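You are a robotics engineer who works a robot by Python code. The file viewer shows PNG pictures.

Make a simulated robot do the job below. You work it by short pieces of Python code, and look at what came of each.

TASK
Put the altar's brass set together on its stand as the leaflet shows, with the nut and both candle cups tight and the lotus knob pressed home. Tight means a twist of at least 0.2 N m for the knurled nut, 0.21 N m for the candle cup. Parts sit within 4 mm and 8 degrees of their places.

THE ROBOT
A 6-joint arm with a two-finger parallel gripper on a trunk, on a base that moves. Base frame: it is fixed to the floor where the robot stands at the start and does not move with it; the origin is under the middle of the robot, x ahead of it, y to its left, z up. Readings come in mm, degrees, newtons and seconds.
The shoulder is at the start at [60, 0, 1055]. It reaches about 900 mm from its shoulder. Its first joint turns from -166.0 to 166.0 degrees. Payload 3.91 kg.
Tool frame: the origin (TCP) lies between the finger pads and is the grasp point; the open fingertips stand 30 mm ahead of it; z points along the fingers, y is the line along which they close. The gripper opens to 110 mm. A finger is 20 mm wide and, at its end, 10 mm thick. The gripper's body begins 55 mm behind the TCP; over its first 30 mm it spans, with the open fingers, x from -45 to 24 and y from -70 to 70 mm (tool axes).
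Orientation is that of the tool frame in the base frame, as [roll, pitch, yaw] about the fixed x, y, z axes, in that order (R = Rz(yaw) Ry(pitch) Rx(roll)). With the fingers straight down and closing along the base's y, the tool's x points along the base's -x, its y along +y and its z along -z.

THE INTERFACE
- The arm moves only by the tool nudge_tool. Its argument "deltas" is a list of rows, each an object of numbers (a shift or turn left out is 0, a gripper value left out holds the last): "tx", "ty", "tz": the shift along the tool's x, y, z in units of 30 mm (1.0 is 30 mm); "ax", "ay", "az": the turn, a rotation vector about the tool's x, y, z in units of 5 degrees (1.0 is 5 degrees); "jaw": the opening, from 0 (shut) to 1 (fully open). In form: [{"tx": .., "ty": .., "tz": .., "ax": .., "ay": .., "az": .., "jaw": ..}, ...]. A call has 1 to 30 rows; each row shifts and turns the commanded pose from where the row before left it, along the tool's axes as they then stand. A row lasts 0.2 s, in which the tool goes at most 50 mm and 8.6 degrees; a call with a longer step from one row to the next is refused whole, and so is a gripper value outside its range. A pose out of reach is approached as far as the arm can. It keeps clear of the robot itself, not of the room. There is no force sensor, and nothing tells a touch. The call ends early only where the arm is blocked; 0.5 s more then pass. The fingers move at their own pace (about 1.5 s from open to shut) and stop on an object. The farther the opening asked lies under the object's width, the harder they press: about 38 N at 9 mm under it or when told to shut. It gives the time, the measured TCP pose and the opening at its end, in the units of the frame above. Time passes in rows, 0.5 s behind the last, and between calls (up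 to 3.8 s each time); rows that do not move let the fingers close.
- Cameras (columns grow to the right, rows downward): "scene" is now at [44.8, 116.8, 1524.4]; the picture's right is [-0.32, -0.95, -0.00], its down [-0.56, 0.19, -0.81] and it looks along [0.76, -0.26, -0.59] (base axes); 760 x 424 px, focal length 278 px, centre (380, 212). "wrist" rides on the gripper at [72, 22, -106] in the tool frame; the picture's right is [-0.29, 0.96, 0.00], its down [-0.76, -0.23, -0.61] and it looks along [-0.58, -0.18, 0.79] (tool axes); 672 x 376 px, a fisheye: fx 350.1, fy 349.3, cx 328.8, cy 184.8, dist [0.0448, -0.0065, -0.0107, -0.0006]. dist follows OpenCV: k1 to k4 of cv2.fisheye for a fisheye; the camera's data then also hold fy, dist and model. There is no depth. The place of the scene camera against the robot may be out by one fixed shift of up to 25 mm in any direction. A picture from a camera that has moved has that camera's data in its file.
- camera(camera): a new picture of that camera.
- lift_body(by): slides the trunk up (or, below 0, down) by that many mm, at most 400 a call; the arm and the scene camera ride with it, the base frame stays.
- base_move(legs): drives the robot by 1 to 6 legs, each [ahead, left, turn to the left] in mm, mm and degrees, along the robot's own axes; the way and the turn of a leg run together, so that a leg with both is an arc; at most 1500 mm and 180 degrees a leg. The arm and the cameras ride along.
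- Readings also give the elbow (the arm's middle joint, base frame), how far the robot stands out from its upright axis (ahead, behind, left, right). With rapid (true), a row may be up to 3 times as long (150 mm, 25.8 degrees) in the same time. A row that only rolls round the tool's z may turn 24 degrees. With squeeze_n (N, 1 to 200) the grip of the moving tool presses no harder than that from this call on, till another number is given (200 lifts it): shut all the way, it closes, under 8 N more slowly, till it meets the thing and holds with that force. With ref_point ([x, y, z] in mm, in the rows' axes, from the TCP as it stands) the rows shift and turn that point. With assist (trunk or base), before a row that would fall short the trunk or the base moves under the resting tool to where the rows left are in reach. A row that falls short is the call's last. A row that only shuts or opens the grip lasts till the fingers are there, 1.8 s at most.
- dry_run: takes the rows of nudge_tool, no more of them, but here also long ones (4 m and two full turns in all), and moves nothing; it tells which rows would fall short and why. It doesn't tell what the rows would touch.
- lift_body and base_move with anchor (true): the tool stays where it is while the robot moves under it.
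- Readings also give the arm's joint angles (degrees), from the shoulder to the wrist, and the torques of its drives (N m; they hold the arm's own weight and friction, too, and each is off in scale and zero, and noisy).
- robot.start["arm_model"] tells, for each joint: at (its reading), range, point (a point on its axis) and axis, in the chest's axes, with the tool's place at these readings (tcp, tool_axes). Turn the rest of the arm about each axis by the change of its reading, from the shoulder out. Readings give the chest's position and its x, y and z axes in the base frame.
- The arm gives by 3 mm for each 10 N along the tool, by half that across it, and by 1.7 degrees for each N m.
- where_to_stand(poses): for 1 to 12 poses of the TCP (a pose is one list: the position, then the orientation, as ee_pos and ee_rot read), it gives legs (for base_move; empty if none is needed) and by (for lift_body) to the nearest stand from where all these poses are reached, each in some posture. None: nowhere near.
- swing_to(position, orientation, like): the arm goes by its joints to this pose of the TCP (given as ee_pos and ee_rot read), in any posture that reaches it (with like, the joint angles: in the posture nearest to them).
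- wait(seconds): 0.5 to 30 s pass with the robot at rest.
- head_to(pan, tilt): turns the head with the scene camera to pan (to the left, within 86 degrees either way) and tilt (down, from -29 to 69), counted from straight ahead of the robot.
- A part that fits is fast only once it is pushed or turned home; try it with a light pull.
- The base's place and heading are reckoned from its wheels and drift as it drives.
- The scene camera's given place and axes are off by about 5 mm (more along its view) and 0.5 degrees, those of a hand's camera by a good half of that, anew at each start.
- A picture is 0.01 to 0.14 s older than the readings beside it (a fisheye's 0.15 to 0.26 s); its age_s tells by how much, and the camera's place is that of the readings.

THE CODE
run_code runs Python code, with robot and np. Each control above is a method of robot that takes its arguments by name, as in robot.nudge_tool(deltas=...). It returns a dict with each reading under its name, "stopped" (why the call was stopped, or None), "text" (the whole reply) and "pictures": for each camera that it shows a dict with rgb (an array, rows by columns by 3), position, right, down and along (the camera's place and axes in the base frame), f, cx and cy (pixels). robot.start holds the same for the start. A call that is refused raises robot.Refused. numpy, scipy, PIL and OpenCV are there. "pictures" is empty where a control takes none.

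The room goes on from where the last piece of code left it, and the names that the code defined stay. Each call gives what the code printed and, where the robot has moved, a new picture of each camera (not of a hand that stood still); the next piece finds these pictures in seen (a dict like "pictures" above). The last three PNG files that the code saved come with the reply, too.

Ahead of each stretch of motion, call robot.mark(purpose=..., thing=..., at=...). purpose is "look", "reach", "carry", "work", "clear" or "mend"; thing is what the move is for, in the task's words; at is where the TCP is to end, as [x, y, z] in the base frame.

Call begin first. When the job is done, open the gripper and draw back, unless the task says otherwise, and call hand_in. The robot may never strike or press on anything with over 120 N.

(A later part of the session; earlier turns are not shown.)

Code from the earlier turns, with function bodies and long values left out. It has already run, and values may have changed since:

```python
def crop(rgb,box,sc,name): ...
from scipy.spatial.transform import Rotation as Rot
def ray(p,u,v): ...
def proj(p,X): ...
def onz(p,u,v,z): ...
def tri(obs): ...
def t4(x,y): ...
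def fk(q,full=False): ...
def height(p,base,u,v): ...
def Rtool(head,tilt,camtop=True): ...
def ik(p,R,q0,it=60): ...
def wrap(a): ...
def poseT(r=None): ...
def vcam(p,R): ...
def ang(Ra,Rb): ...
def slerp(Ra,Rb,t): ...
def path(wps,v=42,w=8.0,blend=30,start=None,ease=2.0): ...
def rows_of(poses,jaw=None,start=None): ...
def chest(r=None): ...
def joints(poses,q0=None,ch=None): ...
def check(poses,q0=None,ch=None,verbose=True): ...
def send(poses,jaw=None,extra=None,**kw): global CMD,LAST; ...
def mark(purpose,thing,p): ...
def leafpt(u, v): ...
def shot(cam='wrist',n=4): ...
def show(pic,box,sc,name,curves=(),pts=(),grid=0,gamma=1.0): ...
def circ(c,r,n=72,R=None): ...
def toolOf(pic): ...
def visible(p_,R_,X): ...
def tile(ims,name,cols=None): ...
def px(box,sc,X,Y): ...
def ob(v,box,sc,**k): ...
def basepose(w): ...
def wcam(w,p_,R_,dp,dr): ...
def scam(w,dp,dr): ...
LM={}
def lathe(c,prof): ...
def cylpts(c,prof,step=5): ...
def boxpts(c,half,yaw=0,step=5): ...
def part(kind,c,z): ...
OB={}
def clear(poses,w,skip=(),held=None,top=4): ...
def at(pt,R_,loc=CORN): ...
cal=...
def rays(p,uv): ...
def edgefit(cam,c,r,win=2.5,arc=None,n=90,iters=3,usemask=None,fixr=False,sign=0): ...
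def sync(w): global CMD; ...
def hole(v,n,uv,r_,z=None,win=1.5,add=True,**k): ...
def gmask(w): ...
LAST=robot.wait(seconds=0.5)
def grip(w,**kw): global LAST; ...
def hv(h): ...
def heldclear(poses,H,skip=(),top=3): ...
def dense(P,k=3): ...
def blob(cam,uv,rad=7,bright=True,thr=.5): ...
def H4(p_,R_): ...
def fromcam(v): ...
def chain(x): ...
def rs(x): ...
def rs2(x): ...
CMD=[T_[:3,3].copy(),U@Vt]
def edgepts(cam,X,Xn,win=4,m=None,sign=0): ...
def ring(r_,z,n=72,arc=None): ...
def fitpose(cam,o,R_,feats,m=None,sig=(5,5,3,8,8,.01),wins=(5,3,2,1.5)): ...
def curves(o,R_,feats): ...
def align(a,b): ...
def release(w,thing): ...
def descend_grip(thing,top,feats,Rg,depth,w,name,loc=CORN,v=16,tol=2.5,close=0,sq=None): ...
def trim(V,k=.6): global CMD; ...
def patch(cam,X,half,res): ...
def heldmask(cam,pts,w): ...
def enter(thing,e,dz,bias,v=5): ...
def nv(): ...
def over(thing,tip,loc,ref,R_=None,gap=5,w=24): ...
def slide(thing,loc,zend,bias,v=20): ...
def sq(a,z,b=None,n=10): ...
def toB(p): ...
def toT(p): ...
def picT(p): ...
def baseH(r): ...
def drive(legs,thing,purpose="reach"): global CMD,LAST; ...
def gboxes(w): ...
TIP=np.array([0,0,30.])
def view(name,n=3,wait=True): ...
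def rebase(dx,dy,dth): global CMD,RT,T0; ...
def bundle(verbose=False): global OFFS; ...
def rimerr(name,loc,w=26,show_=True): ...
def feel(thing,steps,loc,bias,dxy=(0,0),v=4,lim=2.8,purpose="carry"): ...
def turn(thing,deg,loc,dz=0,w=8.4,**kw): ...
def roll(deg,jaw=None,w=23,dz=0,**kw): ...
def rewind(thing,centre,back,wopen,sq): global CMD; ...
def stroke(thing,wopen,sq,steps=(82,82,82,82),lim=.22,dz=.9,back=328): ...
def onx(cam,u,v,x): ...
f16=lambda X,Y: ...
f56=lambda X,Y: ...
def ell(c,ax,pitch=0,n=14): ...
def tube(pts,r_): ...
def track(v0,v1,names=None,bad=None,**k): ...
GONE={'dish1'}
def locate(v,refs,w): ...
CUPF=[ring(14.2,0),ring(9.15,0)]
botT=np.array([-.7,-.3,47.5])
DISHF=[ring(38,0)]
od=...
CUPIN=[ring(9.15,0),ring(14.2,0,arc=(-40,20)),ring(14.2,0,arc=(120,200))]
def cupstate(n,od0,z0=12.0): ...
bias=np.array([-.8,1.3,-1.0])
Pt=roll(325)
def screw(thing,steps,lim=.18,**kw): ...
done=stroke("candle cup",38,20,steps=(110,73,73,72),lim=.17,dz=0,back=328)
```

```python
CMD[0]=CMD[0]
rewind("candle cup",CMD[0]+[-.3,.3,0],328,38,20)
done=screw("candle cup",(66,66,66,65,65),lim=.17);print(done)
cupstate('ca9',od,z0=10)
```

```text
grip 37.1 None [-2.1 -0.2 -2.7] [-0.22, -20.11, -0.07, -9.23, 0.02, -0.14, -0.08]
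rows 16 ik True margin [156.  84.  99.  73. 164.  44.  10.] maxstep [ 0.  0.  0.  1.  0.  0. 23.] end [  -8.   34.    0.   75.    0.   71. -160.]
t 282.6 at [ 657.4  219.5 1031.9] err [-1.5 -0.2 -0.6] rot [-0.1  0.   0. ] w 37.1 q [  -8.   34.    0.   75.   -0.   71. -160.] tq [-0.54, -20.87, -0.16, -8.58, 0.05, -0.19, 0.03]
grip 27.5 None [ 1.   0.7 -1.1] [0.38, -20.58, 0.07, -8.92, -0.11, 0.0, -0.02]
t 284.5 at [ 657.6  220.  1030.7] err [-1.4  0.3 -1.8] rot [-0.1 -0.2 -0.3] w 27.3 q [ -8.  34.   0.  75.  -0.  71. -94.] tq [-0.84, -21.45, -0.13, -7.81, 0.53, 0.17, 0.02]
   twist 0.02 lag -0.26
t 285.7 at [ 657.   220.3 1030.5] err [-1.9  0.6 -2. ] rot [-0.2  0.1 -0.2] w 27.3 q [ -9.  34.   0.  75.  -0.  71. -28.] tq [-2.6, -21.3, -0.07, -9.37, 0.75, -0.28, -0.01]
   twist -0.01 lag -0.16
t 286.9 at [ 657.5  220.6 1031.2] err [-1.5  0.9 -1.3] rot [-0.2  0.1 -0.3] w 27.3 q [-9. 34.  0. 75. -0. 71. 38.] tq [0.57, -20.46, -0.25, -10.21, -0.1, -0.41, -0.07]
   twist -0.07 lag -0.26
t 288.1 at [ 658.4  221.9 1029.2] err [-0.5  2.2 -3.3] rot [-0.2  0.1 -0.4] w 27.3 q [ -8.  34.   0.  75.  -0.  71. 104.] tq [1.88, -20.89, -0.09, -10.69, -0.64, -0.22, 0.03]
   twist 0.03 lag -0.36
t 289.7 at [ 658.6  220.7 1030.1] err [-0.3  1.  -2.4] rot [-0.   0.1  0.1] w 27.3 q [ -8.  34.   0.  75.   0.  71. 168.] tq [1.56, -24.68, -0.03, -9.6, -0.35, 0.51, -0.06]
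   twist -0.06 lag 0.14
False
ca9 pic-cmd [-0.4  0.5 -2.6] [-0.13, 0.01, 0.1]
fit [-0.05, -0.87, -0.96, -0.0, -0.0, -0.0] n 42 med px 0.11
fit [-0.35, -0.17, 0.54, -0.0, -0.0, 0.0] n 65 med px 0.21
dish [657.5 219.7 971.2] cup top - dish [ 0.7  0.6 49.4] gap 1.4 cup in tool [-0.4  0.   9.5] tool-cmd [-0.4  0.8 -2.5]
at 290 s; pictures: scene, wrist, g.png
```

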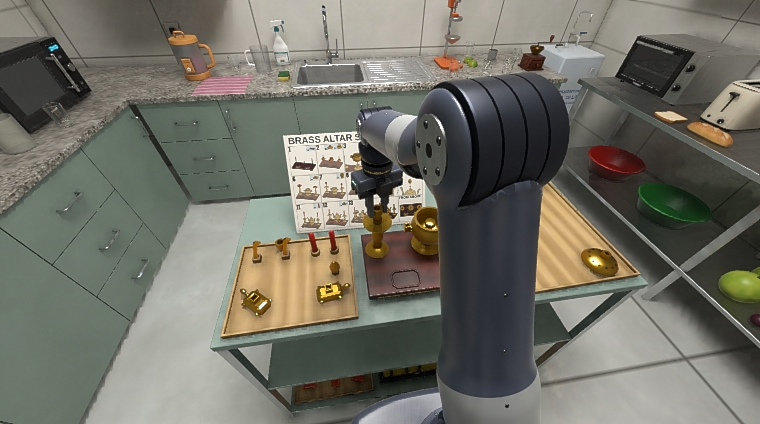

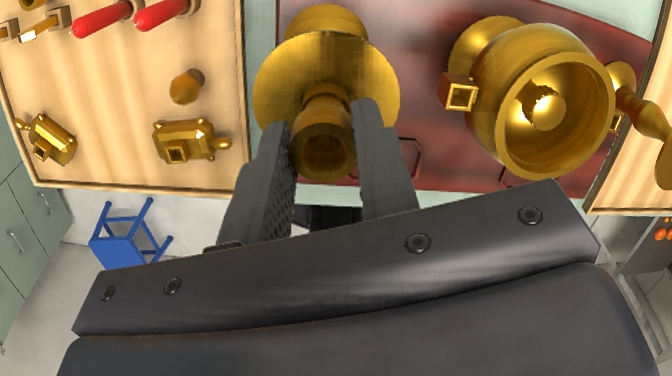

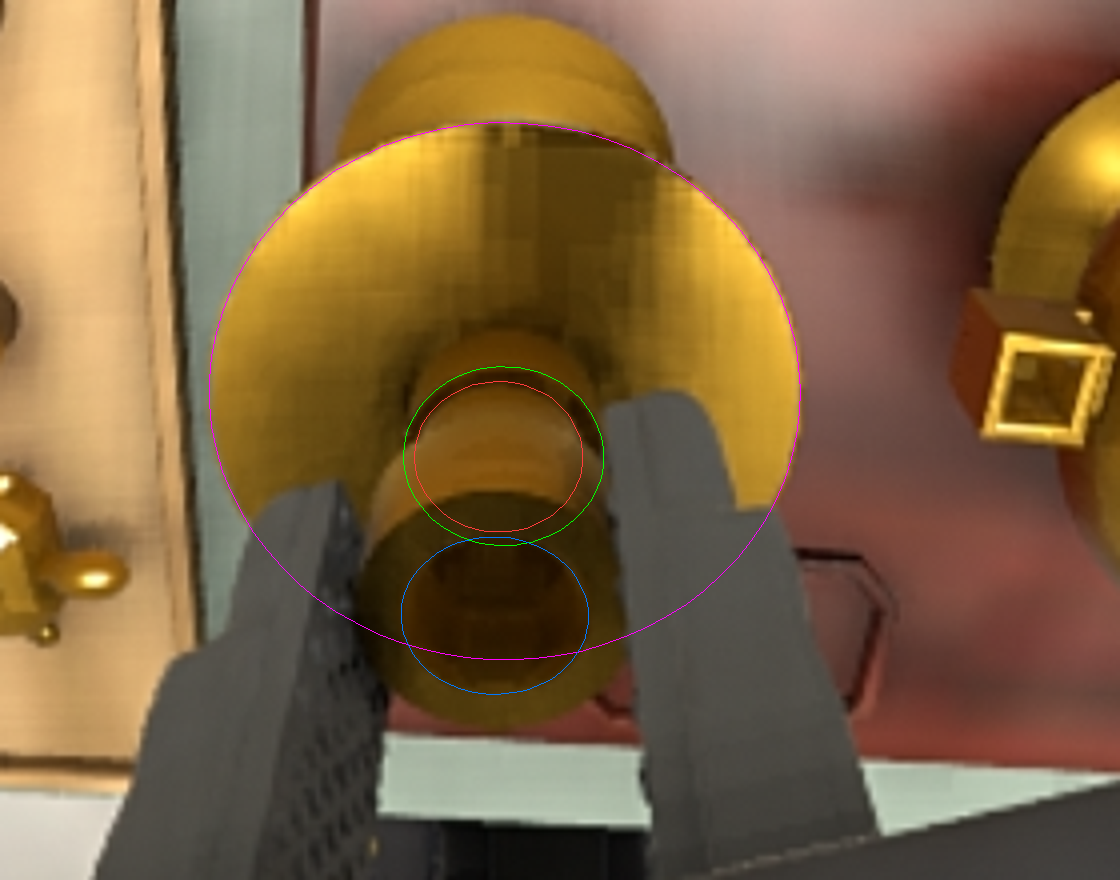

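```python
rewind("candle cup",CMD[0]+[0,0,0],328,38,20)
done=screw("candle cup",(66,66,66,65,65),lim=.15);print(done)
cupstate('ca10',od,z0=10.5)
```

```text
grip 38.2 None [-1.8  1.2 -1.1] [0.0, -19.93, -0.01, -9.33, 0.06, -0.15, -0.09]
rows 16 ik True margin [156.  84.  99.  73. 164.  44.  10.] maxstep [ 0.  0.  0.  0.  0.  0. 23.] end [  -8.   34.    0.   75.    0.   71. -160.]
t 295.1 at [ 658.3  221.8 1031.4] err [-0.6  2.1 -1.1] rot [0.  0.1 0.1] w 38.2 q [  -9.   34.    0.   75.    0.   71. -160.] tq [-0.8, -19.9, -0.48, -9.26, -0.03, -0.06, -0.04]
grip 26.9 None [-1.   1.6  0.4] [-1.15, -18.77, -0.13, -9.75, 0.35, -0.39, -0.07]
t 297.3 at [ 658.1  221.3 1032.7] err [-0.9  1.6  0.2] rot [ 0. -0.  0.] w 26.9 q [ -8.  34.   0.  75.   0.  71. -94.] tq [1.49, -19.6, 0.13, -7.06, -0.35, 0.12, 0.0]
   twist 0.0 lag 0.04
t 298.4 at [ 658.3  221.2 1032.5] err [-0.6  1.5 -0. ] rot [-0.1  0.1  0. ] w 26.9 q [ -8.  34.   0.  75.   0.  71. -28.] tq [0.5, -20.58, 0.2, -8.06, -0.06, 0.0, -0.04]
   twist -0.04 lag 0.04
t 299.5 at [ 658.3  221.  1032.4] err [-0.7  1.3 -0.1] rot [-0.   0.  -0.1] w 26.9 q [-8. 34.  0. 75.  0. 71. 38.] tq [0.14, -20.92, -0.05, -8.95, 0.1, -0.01, -0.04]
   twist -0.04 lag -0.06
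t 300.7 at [ 658.2  220.7 1031.4] err [-0.8  1.  -1.1] rot [-0.2 -0.2 -0.1] w 26.9 q [ -8.  34.   0.  75.  -0.  71. 103.] tq [0.37, -18.38, 0.02, -8.07, -0.1, 0.27, 0.04]
   twist 0.04 lag -0.06
t 301.9 at [ 658.1  220.8 1031.2] err [-0.8  1.1 -1.3] rot [-0.2 -0.1 -0.1] w 26.9 q [ -8.  34.   0.  75.  -0.  71. 168.] tq [-0.95, -21.99, -0.04, -10.84, 0.35, -0.11, -0.13]
   twist -0.13 lag -0.06
False
ca10 pic-cmd [-1.1  0.9  0.1] [-0.07, 0.02, 0.04]
fit [0.22, -0.34, 0.32, -0.0, 0.0, 0.0] n 42 med px 0.13
fit [-0.03, 0.12, -1.13, -0.0, -0.0, -0.0] n 61 med px 0.23
dish [657.8 220.2 972.4] cup top - dish [ 0.1  0.6 47.9] gap -0.1 cup in tool [ 0.  -0.1 11.6] tool-cmd [-1.   1.  -0.6]
at 302 s; pictures: scene, wrist, g.png
```

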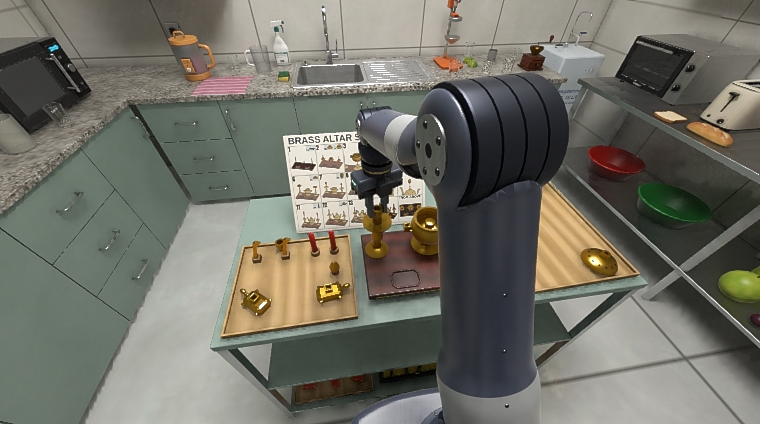

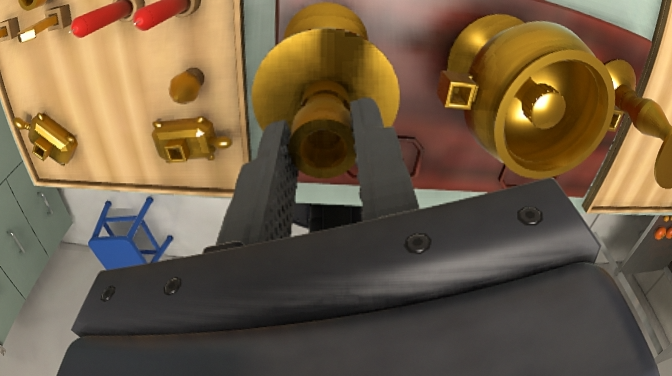

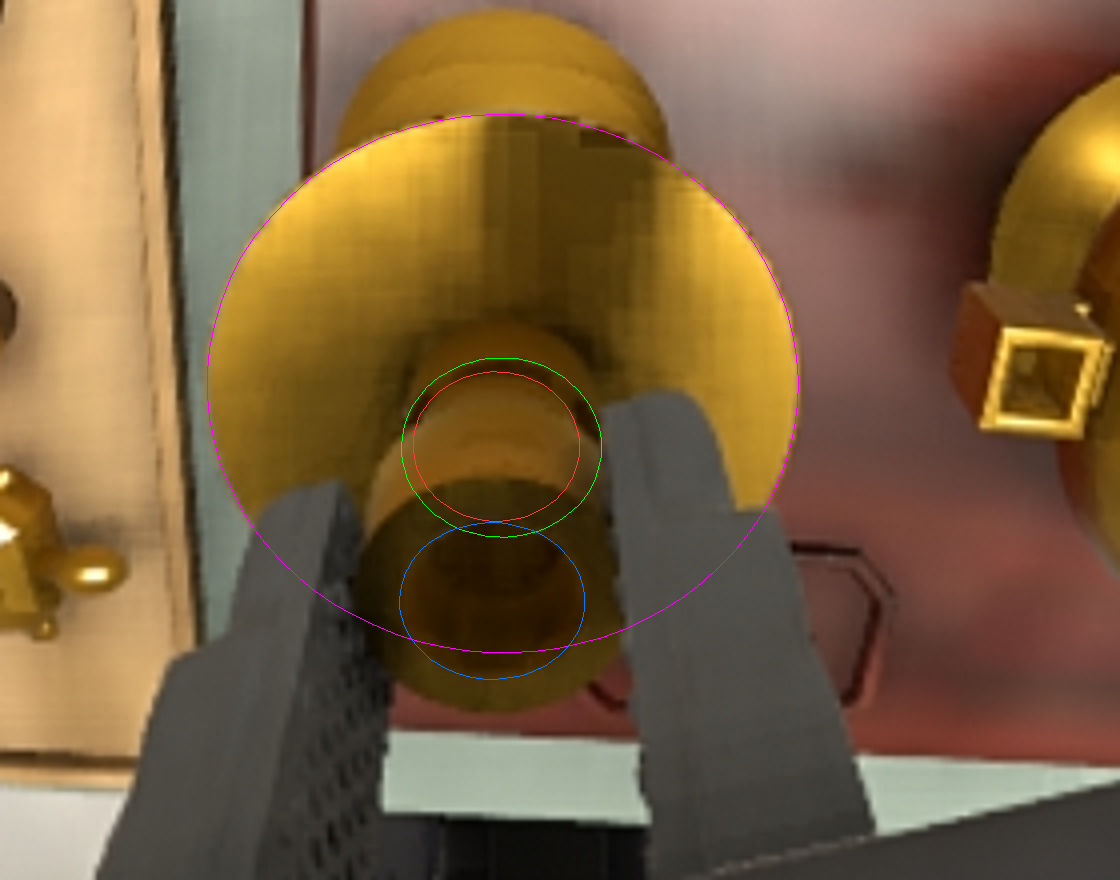

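```python
rewind("candle cup",CMD[0]+[0,0,-.5],328,38,20)
done=screw("candle cup",(47,47,47,47,47,47,46),lim=.16);print(done)
```

```text
grip 38.1 None [-0.8  1.2 -1.2] [0.25, -19.63, -0.24, -9.04, 0.04, -0.11, -0.1]
rows 16 ik True margin [156.  84.  99.  73. 164.  44.  10.] maxstep [ 0.  0.  0.  0.  0.  0. 23.] end [  -8.   34.    0.   75.    0.   71. -160.]
t 306.8 at [ 657.2  220.6 1030.3] err [-1.8  0.9 -1.7] rot [-0.  -0.1 -0.2] w 38.1 q [  -8.   34.    0.   75.    0.   71. -160.] tq [-0.57, -20.47, -0.31, -8.86, 0.03, -0.02, -0.02]
grip 27.2 None [-2.3  1.1 -1.9] [1.39, -20.24, -0.09, -10.43, -0.13, -0.32, -0.07]
t 309.1 at [ 658.1  220.8 1029.8] err [-0.8  1.1 -2.2] rot [-0.1  0.1  0. ] w 27.2 q [  -8.   34.    0.   75.    0.   71. -113.] tq [0.32, -20.82, -0.03, -8.52, 0.04, -0.08, -0.11]
   twist -0.11 lag 0.04
t 310.2 at [ 658.6  220.8 1029.7] err [-0.4  1.1 -2.3] rot [0.2 0.2 0.3] w 27.2 q [ -8.  34.   0.  75.   0.  71. -66.] tq [1.8, -21.76, 0.01, -9.55, -0.5, 0.24, -0.01]
   twist -0.01 lag 0.34
t 311.3 at [ 658.   220.8 1029.7] err [-1.   1.1 -2.3] rot [ 0.1 -0.3  0.3] w 27.6 q [ -8.  34.   0.  76.   0.  70. -19.] tq [-0.13, -22.69, -0.19, -9.07, 0.11, 0.23, 0.06]
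   twist 0.06 lag 0.34
t 312.5 at [ 657.9  221.1 1029.9] err [-1.   1.4 -2.1] rot [-0.1  0.1  0.3] w 27.5 q [-8. 34.  0. 75. -0. 71. 28.] tq [0.42, -21.63, -0.05, -9.02, -0.06, -0.21, 0.23]
   twist 0.23 lag 0.34
True
at 312 s; pictures: scene, wrist
```

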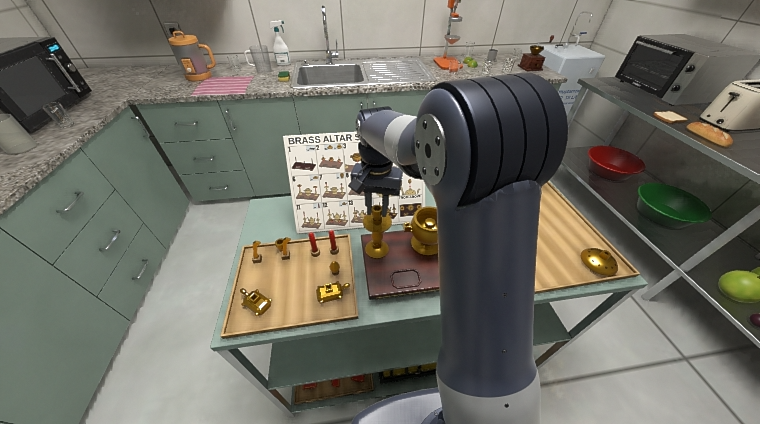

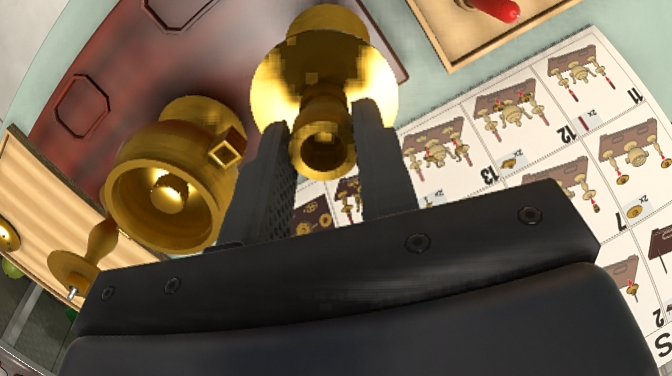

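```python
Va=view('ca11')
mark("work","candle cup",CMD[0]);grip(0,squeeze_n=32)
for i in range(4):
    screw("candle cup",(4,),lim=9)
    if LAST['joint torques'][6]>.34: break
print([robot.wait(seconds=.5)['joint torques'][6] for _ in range(1)])
```

```text
ca11 pic-cmd [-3.   0.5 -2.6] [-0.16, 0.27, 0.16]
grip 26.9 None [-1.2  1.4 -2.1] [0.34, -20.83, -0.06, -8.68, -0.09, 0.06, 0.19]
t 314.0 at [ 657.8  221.1 1029.9] err [-1.1  1.4 -2.1] rot [-0.1 -0.1  0.6] w 26.9 q [-9. 34.  0. 75. -0. 71. 32.] tq [1.0, -20.97, 0.01, -9.32, -0.01, -0.46, 0.31]
   twist 0.31 lag 0.64
t 314.4 at [ 657.8  221.1 1029.9] err [-1.1  1.4 -2.1] rot [-0.2  0.   0.7] w 26.9 q [-9. 34.  0. 75. -0. 71. 35.] tq [1.12, -20.39, -0.08, -10.7, -0.24, -0.26, 0.25]
   twist 0.25 lag 0.74
t 315.0 at [ 657.9  221.1 1029.9] err [-1.   1.4 -2.1] rot [-0.1  0.2  0.4] w 26.9 q [-8. 34.  0. 75. -0. 71. 40.] tq [1.39, -21.61, -0.2, -11.2, -0.15, -0.35, 0.22]
   twist 0.22 lag 0.44
t 315.5 at [ 657.9  221.2 1029.9] err [-1.   1.5 -2.1] rot [-0.   0.3  0.6] w 26.9 q [-8. 34.  0. 75. -0. 71. 44.] tq [1.3, -22.0, -0.17, -11.93, -0.18, -0.4, 0.37]
   twist 0.37 lag 0.64
[0.2]
at 316 s; pictures: scene, wrist
```

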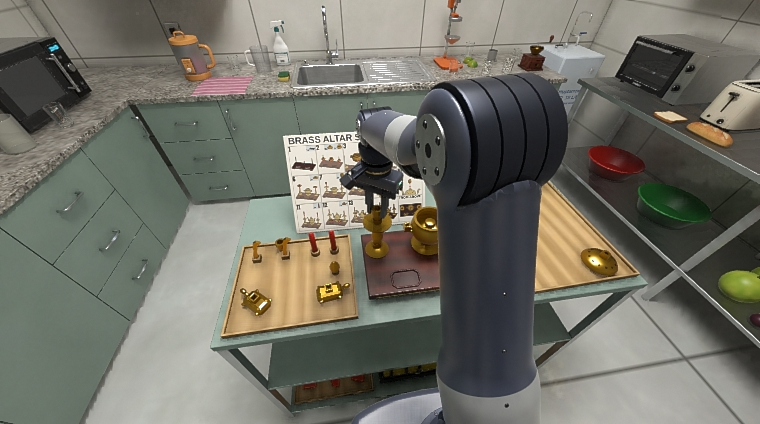

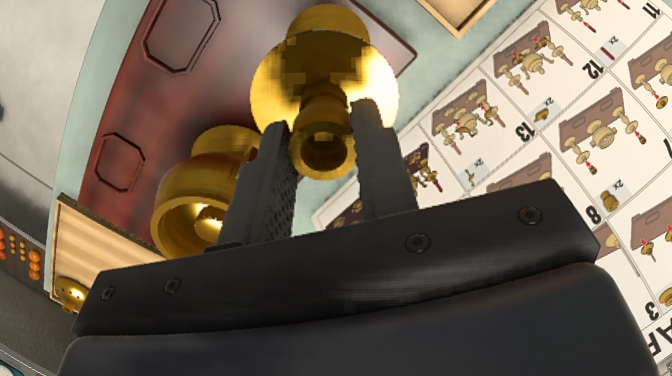

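```python
r=robot.camera(camera='wrist');print(r.keys())
def tw(n=12):
    a=[]
    for i in range(n):
        r=robot.camera(camera='wrist')
        if 'joint torques' not in r: r=robot.wait(seconds=.5)
        a.append(r['joint torques'][6])
    print(a,'mean',round(float(np.mean(a)),3),'t',r.get('time_s'));return np.mean(a)
tw(8)
```

```text
dict_keys(['stopped', 'text', 'taken', 'pictures'])
[0.16, 0.09, 0.09, 0.08, 0.0, 0.05, 0.04, 0.04] mean 0.069 t 320.1
at 320 s; pictures: scene, wrist
```

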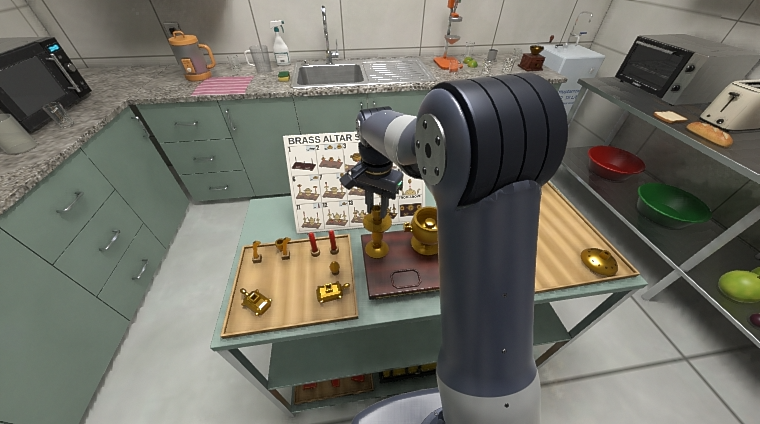

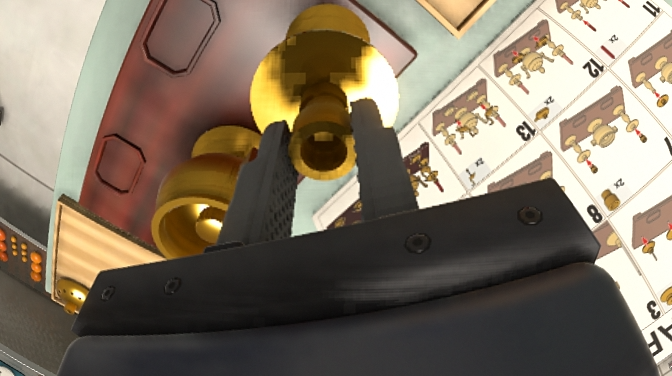

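```python
mark("work","candle cup",CMD[0]);grip(0,squeeze_n=200)
screw("candle cup",(6,),lim=9)
```

```text
grip 26.8 None [-1.   1.5 -2.1] [0.18, -24.85, -0.16, -10.73, -0.17, -0.03, -0.02]
t 321.6 at [ 657.9  221.2 1029.9] err [-1.   1.5 -2.1] rot [-0.2 -0.1  0.6] w 26.8 q [-8. 34.  0. 75. -0. 71. 50.] tq [1.99, -25.12, -0.36, -12.02, -0.33, 0.16, 0.35]
   twist 0.35 lag 0.64
at 322 s; pictures: scene, wrist
```

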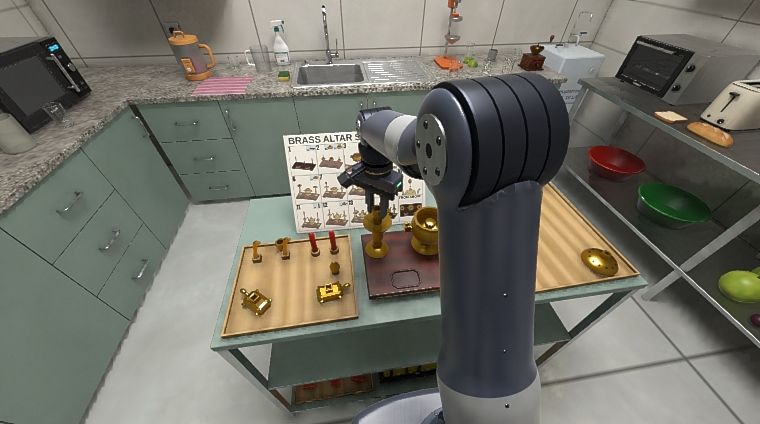

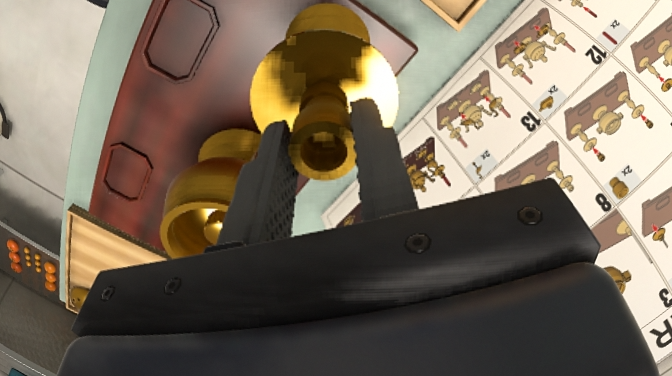

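```python
OB['cupL']=part('cup',[657.5,220.3],984.7)
release(48,"candle cup");HELD=None
def head(R): 
    x=R[:,0];return np.degrees(np.arctan2(x[1],x[0]))%360
print(head(CMD[1]),head(Rtool(10,0)))
Rg=Rtool(0,0);cB=LM['cupB'].copy()
pB=at(cB+[0,0,35],Rg,TIP)
h0=head(CMD[1]);c0=CMD[0].copy()
wps=[(c0+[0,0,45],Rtool(h0+20,0)),(np.array([680,320,1070.]),Rtool(h0+110,0)),(np.array([715,470,1010.]),Rtool(335,0)),(pB+[0,0,30],Rg),(pB,Rg)]
P=path(wps,v=45,w=17,blend=[20,50,40,15])
print(check(P),clear(P,48,[]))
```

```text
grip 47.6 None [-0.8  1.1 -0.2] [-0.99, -19.23, -0.21, -8.35, 0.03, -0.15, -0.01]
138.00000000000003 10.0
rows 16 ik True margin [131.  52.  99.  32. 164.  31.  24.] maxstep [ 2.  4.  0.  5.  0.  4. 15.] end [ -33.   66.    0.   35.    0.   79. -148.]
clear [('cupL', (9.4, 'tip', 0)), ('ear2', (15.0, 'tip', 15)), ('ear1', (17.5, 'tip', 15)), ('rodL', (23.5, 'tip', 0))]
True 9.4
at 323 s; pictures: scene, wrist
```

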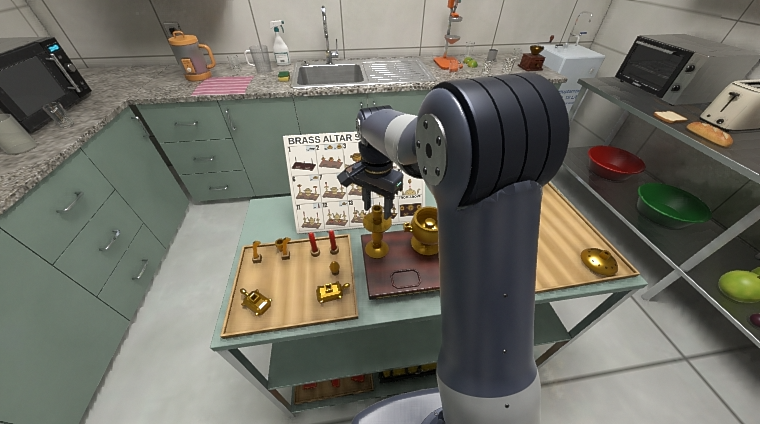

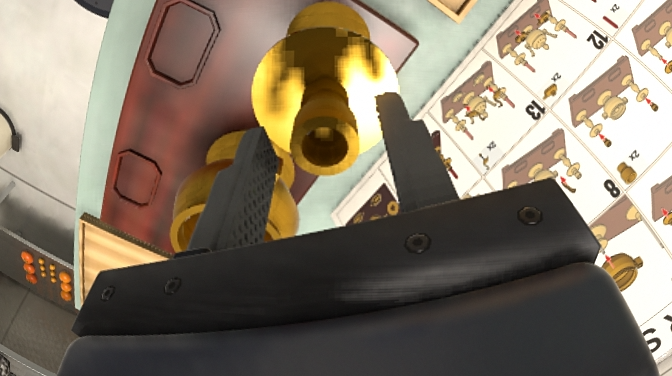

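```python
wps[0]=(c0+[0,0,55],Rtool(h0+22,0));wps[1]=(np.array([680,320,1080.]),Rtool(h0+110,0))
pB=pB+[0,0,6];wps[-2]=(pB+[0,0,30],Rg);wps[-1]=(pB,Rg)
P=path(wps,v=45,w=17,blend=[20,50,40,15])
assert check(P)
mark("reach","second candle cup",pB);send(P,rapid=True)
V=view('cb0');cam=cal(V);p_,R_=basepose(V)
o,_=fitpose(cam,cB,np.eye(3),CUPF,gmask(48),sig=(5,5,.3,.01,.01,.01)); print(o,R_.T@(o-p_))
show(cam,(100,0,600,376),3,'a.png',curves(o,np.eye(3),CUPF))
```

```text
rows 16 ik True margin [131.  52.  99.  32. 164.  31.  24.] maxstep [ 2.  4.  0.  5.  0.  5. 15.] end [ -33.   66.    0.   35.    0.   79. -148.]
t 327.0 at [721.7 498.8 931.1] err [ 1.2  0.8 -2.8] rot [-0.1 -0.1  0.2] w 47.6 q [ -33.   66.    0.   35.   -0.   79. -148.] tq [0.14, -30.33, 0.13, -9.27, 0.06, -0.18, -0.04]
cb0 pic-cmd [-0.4 -0.4 -2.6] [-0.08, -0.03, 0.04]
fit [0.26, 0.39, -1.91, -0.0, -0.0, 0.0] n 144 med px 0.26
[720.7 498.4 861. ] [-0.3 -0.4 70.3]
at 327 s; pictures: scene, wrist, a.png
```

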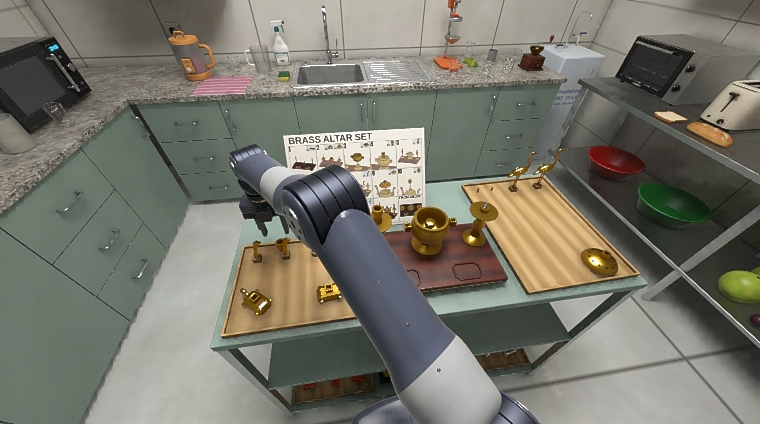

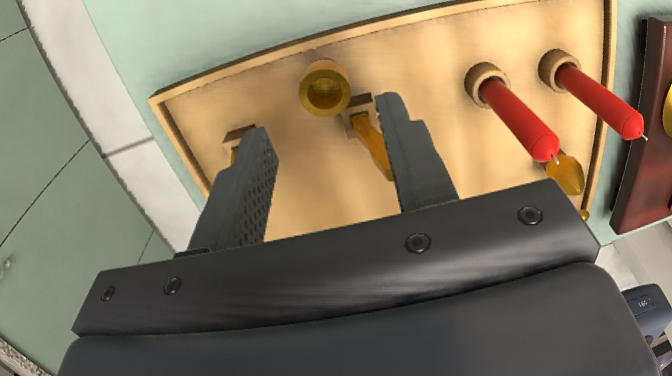

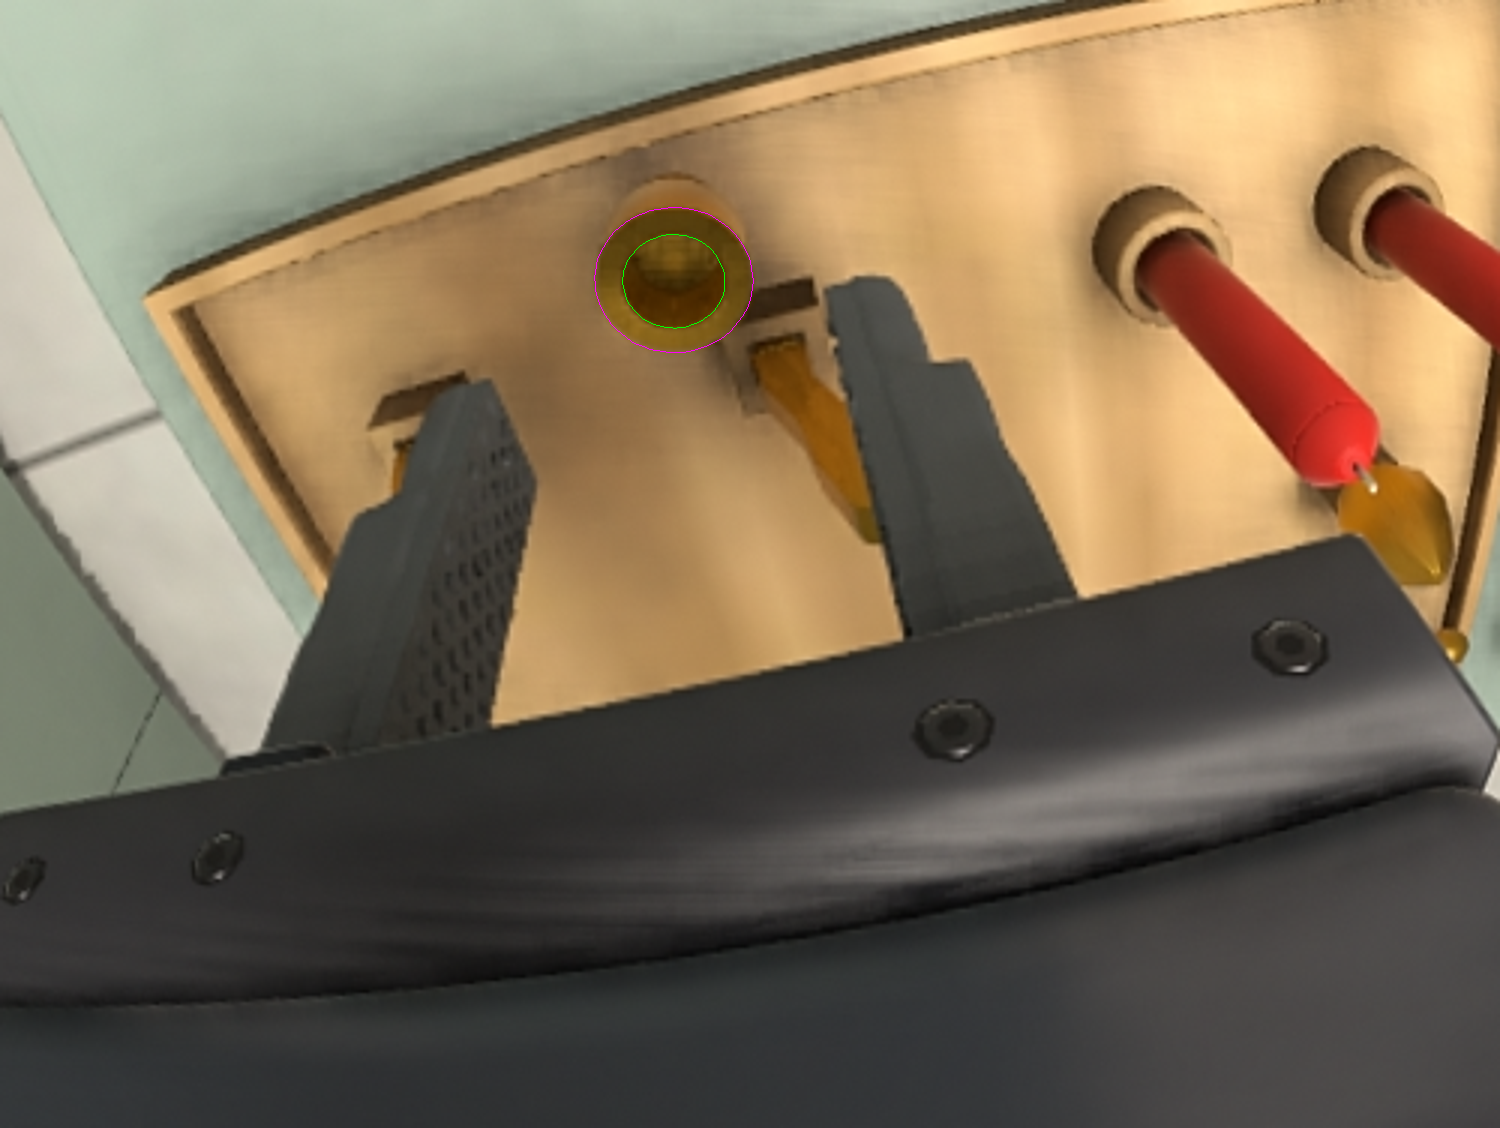

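```python
g=at(cB-[0,0,17],Rg,TIP)+[.3,0,0.5]
P=path([(g+[0,0,18],Rg),(g,Rg)],v=18,blend=8); print(clear(P,48,['cupB']))
assert check(P)
mark("reach","second candle cup",g); send(P)
V=view('cb1'); cam=cal(V); p_,R_=basepose(V)
o,Ro=fitpose(cam,cB,np.eye(3),CUPF,gmask(48),sig=(5,5,1.5,.01,.01,.01),wins=(6,3,2,1.5))
cT=R_.T@(o-p_);print('cup in tool',cT, o)
show(cam,(200,40,480,250),4,'g.png',curves(o,Ro,CUPF))
if abs(cT[0])<1.2 and abs(cT[1])<2.5: grip(0,squeeze_n=30)
```

```text
clear [('ear2', (12.0, 'tip', 5)), ('ear1', (15.7, 'fing', 2)), ('tray', (18.4, 'tip', 5)), ('can1', (27.1, 'body', 5))]
12.0
rows 6 ik True margin [131.  48.  99.  34. 164.  36.  24.] maxstep [0. 1. 0. 1. 0. 2. 0.] end [ -33.   70.    0.   37.    0.   73. -148.]
t 329.1 at [719.1 497.2 875.6] err [-1.7 -0.7 -0.8] rot [-0.1 -0.1  0.1] w 47.6 q [ -33.   70.    0.   37.   -0.   73. -148.] tq [-0.29, -30.62, -0.24, -8.9, 0.03, -0.16, -0.05]
cb1 pic-cmd [-0.3  0.6  0.2] [-0.05, -0.13, 0.05]
fit [-1.06, 0.08, -0.41, 0.0, -0.0, -0.0] n 144 med px 0.28
cup in tool [-0.4 -0.1 13.7] [719.4 498.  862.5]
grip 27.6 None [-1.5 -0.4 -0.6] [-1.0, -30.47, -0.38, -8.29, -0.02, -0.11, -0.01]
at 331 s; pictures: scene, wrist, g.png
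```

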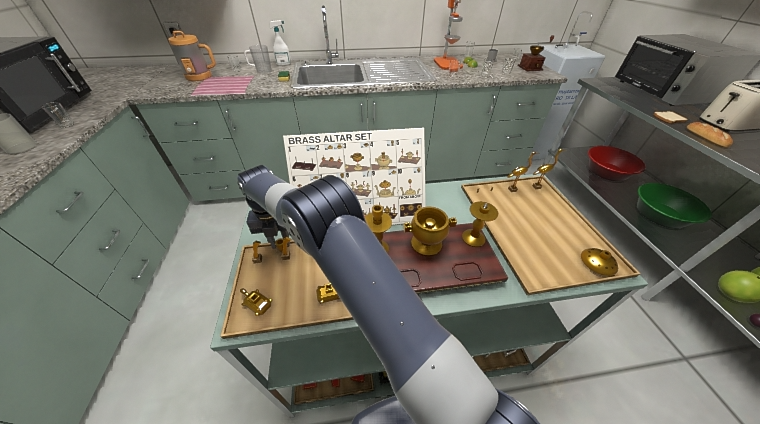

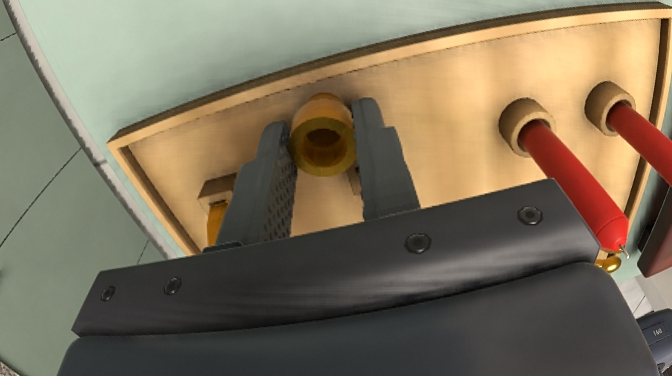

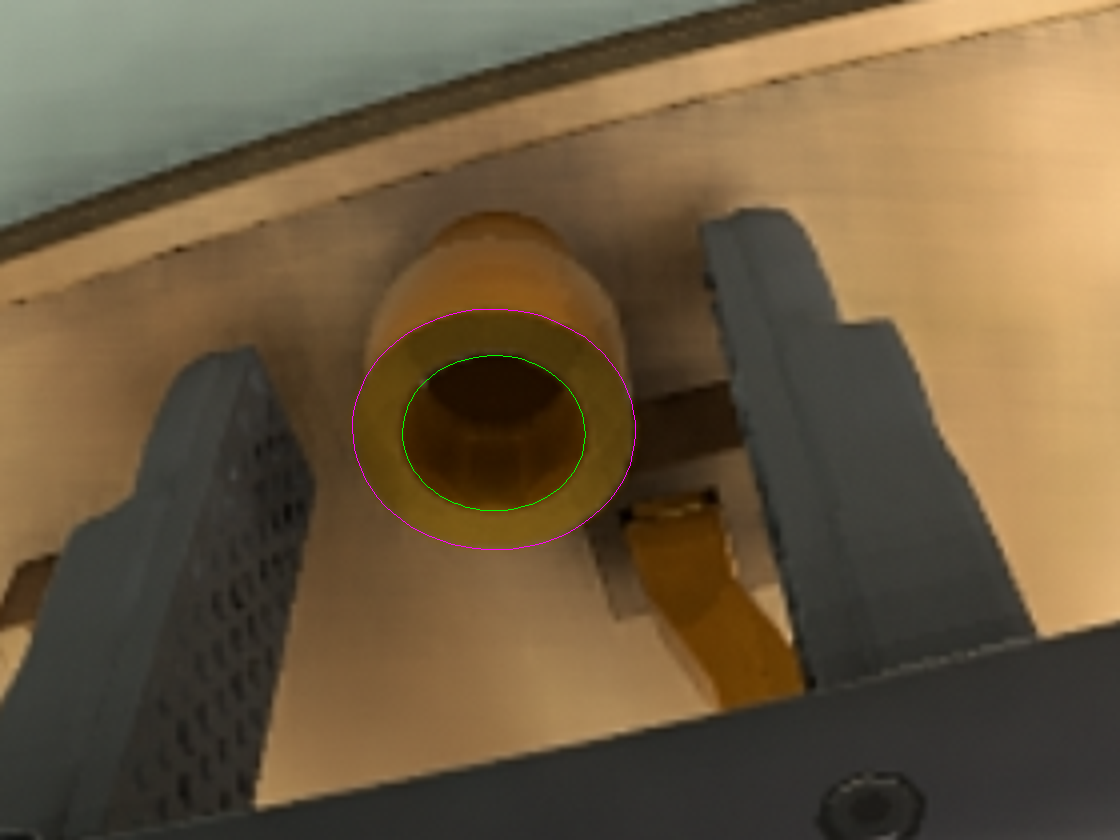

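```python
OB.pop('cupB');GONE.add('cupB')
botT=np.array([-.4,-.2,13.5+35.3]);HELD=(part('cup',[0,0],0)*[1,1,-1])+botT
R1=Rtool(313,0);tipR=LM['rodR_t'].copy();print(tipR)
pA=at(tipR+[0,0,26],R1,botT)+[.8,0,1]
P=path([(CMD[0]+[0,0,125],CMD[1]),(np.array([675,300,1105.]),Rtool(345,0)),(np.array([650,60,1105.]),Rtool(324,0)),(pA+[0,0,16],R1),(pA,R1)],v=44,blend=[60,60,50,12])
print(check(P),clear(P,28,[]),heldclear(P,HELD,[]))
mark("carry","second candle cup",pA); send(P)
V=view('cb2'); cam=cal(V); p_,R_=basepose(V)
o,Ro=fitpose(cam,p_+R_@[0,0,13.5],np.eye(3),CUPIN,None,sig=(3,3,.3,.01,.01,.01),wins=(2,1.5,1))
cT=R_.T@(o-p_);print('cup top in tool',cT)
od,_=fitpose(cam,np.r_[tipR[:2],972.3],np.eye(3),DISHF,heldmask(cam,HELD@R_.T+p_,27),sig=(3,3,2,.01,.01,.01),wins=(4,3,2,1.5));print(od)
show(cam,(295,55,355,115),16,'g.png',[circ(tipR,3)],grid=5)
```

```text
[655.9 -71.5 996.5]
rows 19 ik True margin [131.  49.  99.  32. 164.  30.  14.] maxstep [5. 6. 0. 6. 0. 5. 1.] end [  25.   38.    0.   61.    0.   81. -158.]
clear [('ear2', (14.8, 'fing', 0)), ('ear1', (20.0, 'fing', 0)), ('tray', (29.1, 'tip', 0)), ('can1', (34.3, 'body', 0))]
held [('ear2', (12.5, 0)), ('rodR', (26.7, 18)), ('ear1', (34.5, 1))]
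True 14.8 12.5
t 335.1 at [ 653.8  -70.5 1070.7] err [-3.   1.4 -1.6] rot [ 0.  -0.  -0.2] w 27.2 q [  25.   38.    0.   62.    0.   81. -158.] tq [-0.37, -23.28, -0.28, -10.21, 0.04, -0.08, -0.07]
cb2 pic-cmd [-4.5  0.  -1.1] [-0.14, 0.08, -0.0]
fit [0.01, 0.62, -0.62, 0.0, -0.0, -0.0] n 206 med px 0.15
cup top in tool [-0.4 -0.4 14.1]
fit [-0.69, -0.44, -0.12, -0.0, 0.0, -0.0] n 51 med px 0.19
[655.2 -71.9 972.2]
at 336 s; pictures: scene, wrist, g.png
```

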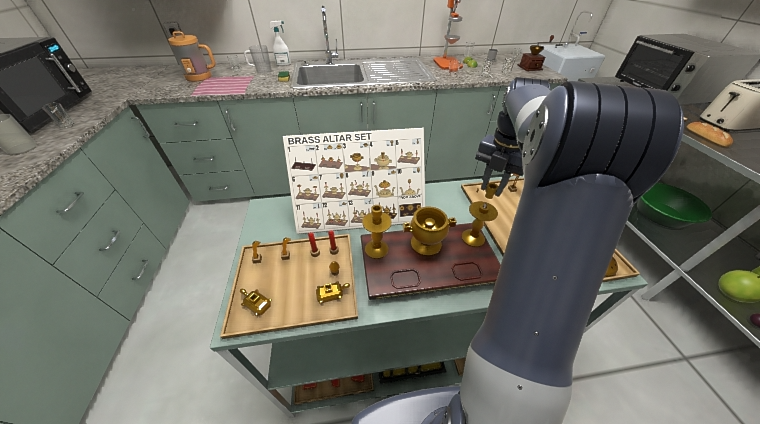

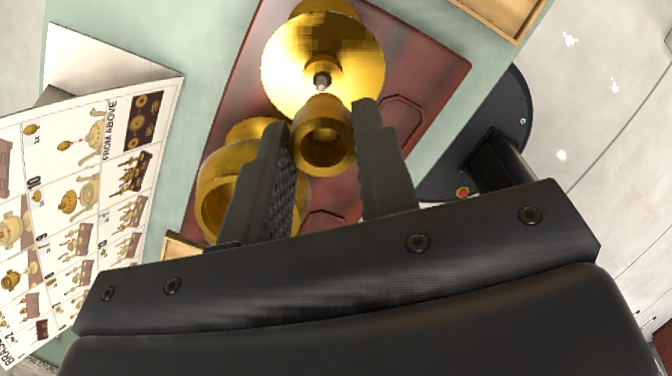

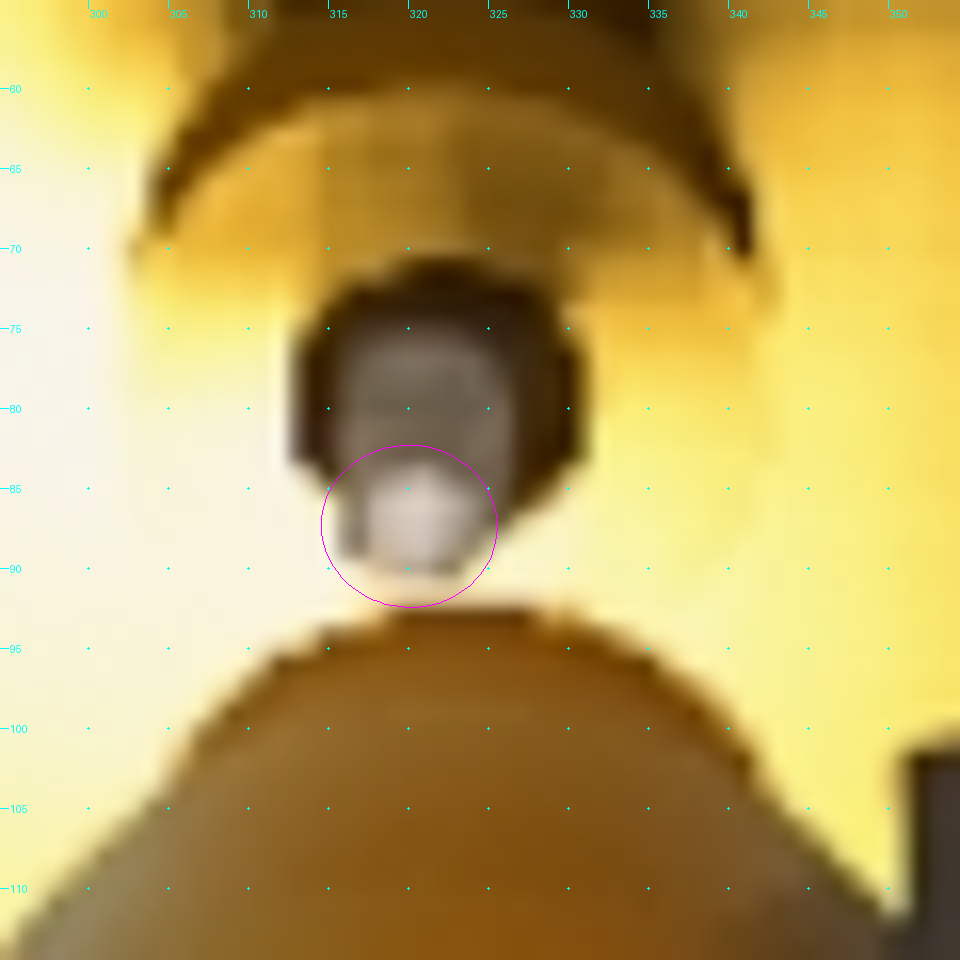

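```python
rt=onz(cam,320.7,86.7,996.5);botT=np.array([-.4,-.3,49.2]);e=p_+R_@botT-rt;print(rt,e);dOff=rt-od;print(dOff)
t=CMD[0]+[-.7*e[0],-.7*e[1],-(e[2]-6)]
mark("carry","second candle cup",t);send(path([(t+[0,0,6],CMD[1]),(t,CMD[1])],v=12,blend=4))
V=view('cb3');cam=cal(V);p_,R_=basepose(V)
od2,_=fitpose(cam,od,np.eye(3),DISHF,heldmask(cam,HELD@R_.T+p_,27),sig=(3,3,.5,.01,.01,.01),wins=(3,2,1.5))
e=p_+R_@botT-(od2+dOff);print(od2,'e',e, 'bias',p_-CMD[0])
show(cam,(200,0,480,220),4,'g.png',curves(od2,np.eye(3),DISHF)+[circ(od2+[0,0,12.7],12),circ(p_+R_@botT,10)])
```

```text
[655.8 -72.  996.5] [-2.8  1.3 25.3]
[ 0.6 -0.1 24.3]
t 336.9 at [ 658.4  -72.4 1051. ] err [-0.4  0.5 -2. ] rot [ 0.   0.1 -0.2] w 27.2 q [  25.   40.    0.   62.    0.   78. -158.] tq [-0.14, -23.26, -0.16, -10.63, 0.03, -0.12, 0.02]
cb3 pic-cmd [-1.7  0.7 -1.8] [-0.07, 0.08, -0.09]
fit [1.07, 0.51, -0.03, -0.0, -0.0, -0.0] n 46 med px 0.2
[656.2 -71.4 972.1] e [ 0.6 -0.2  5.7] bias [-1.2  0.7 -1.7]
at 337 s; pictures: scene, wrist, g.png
```

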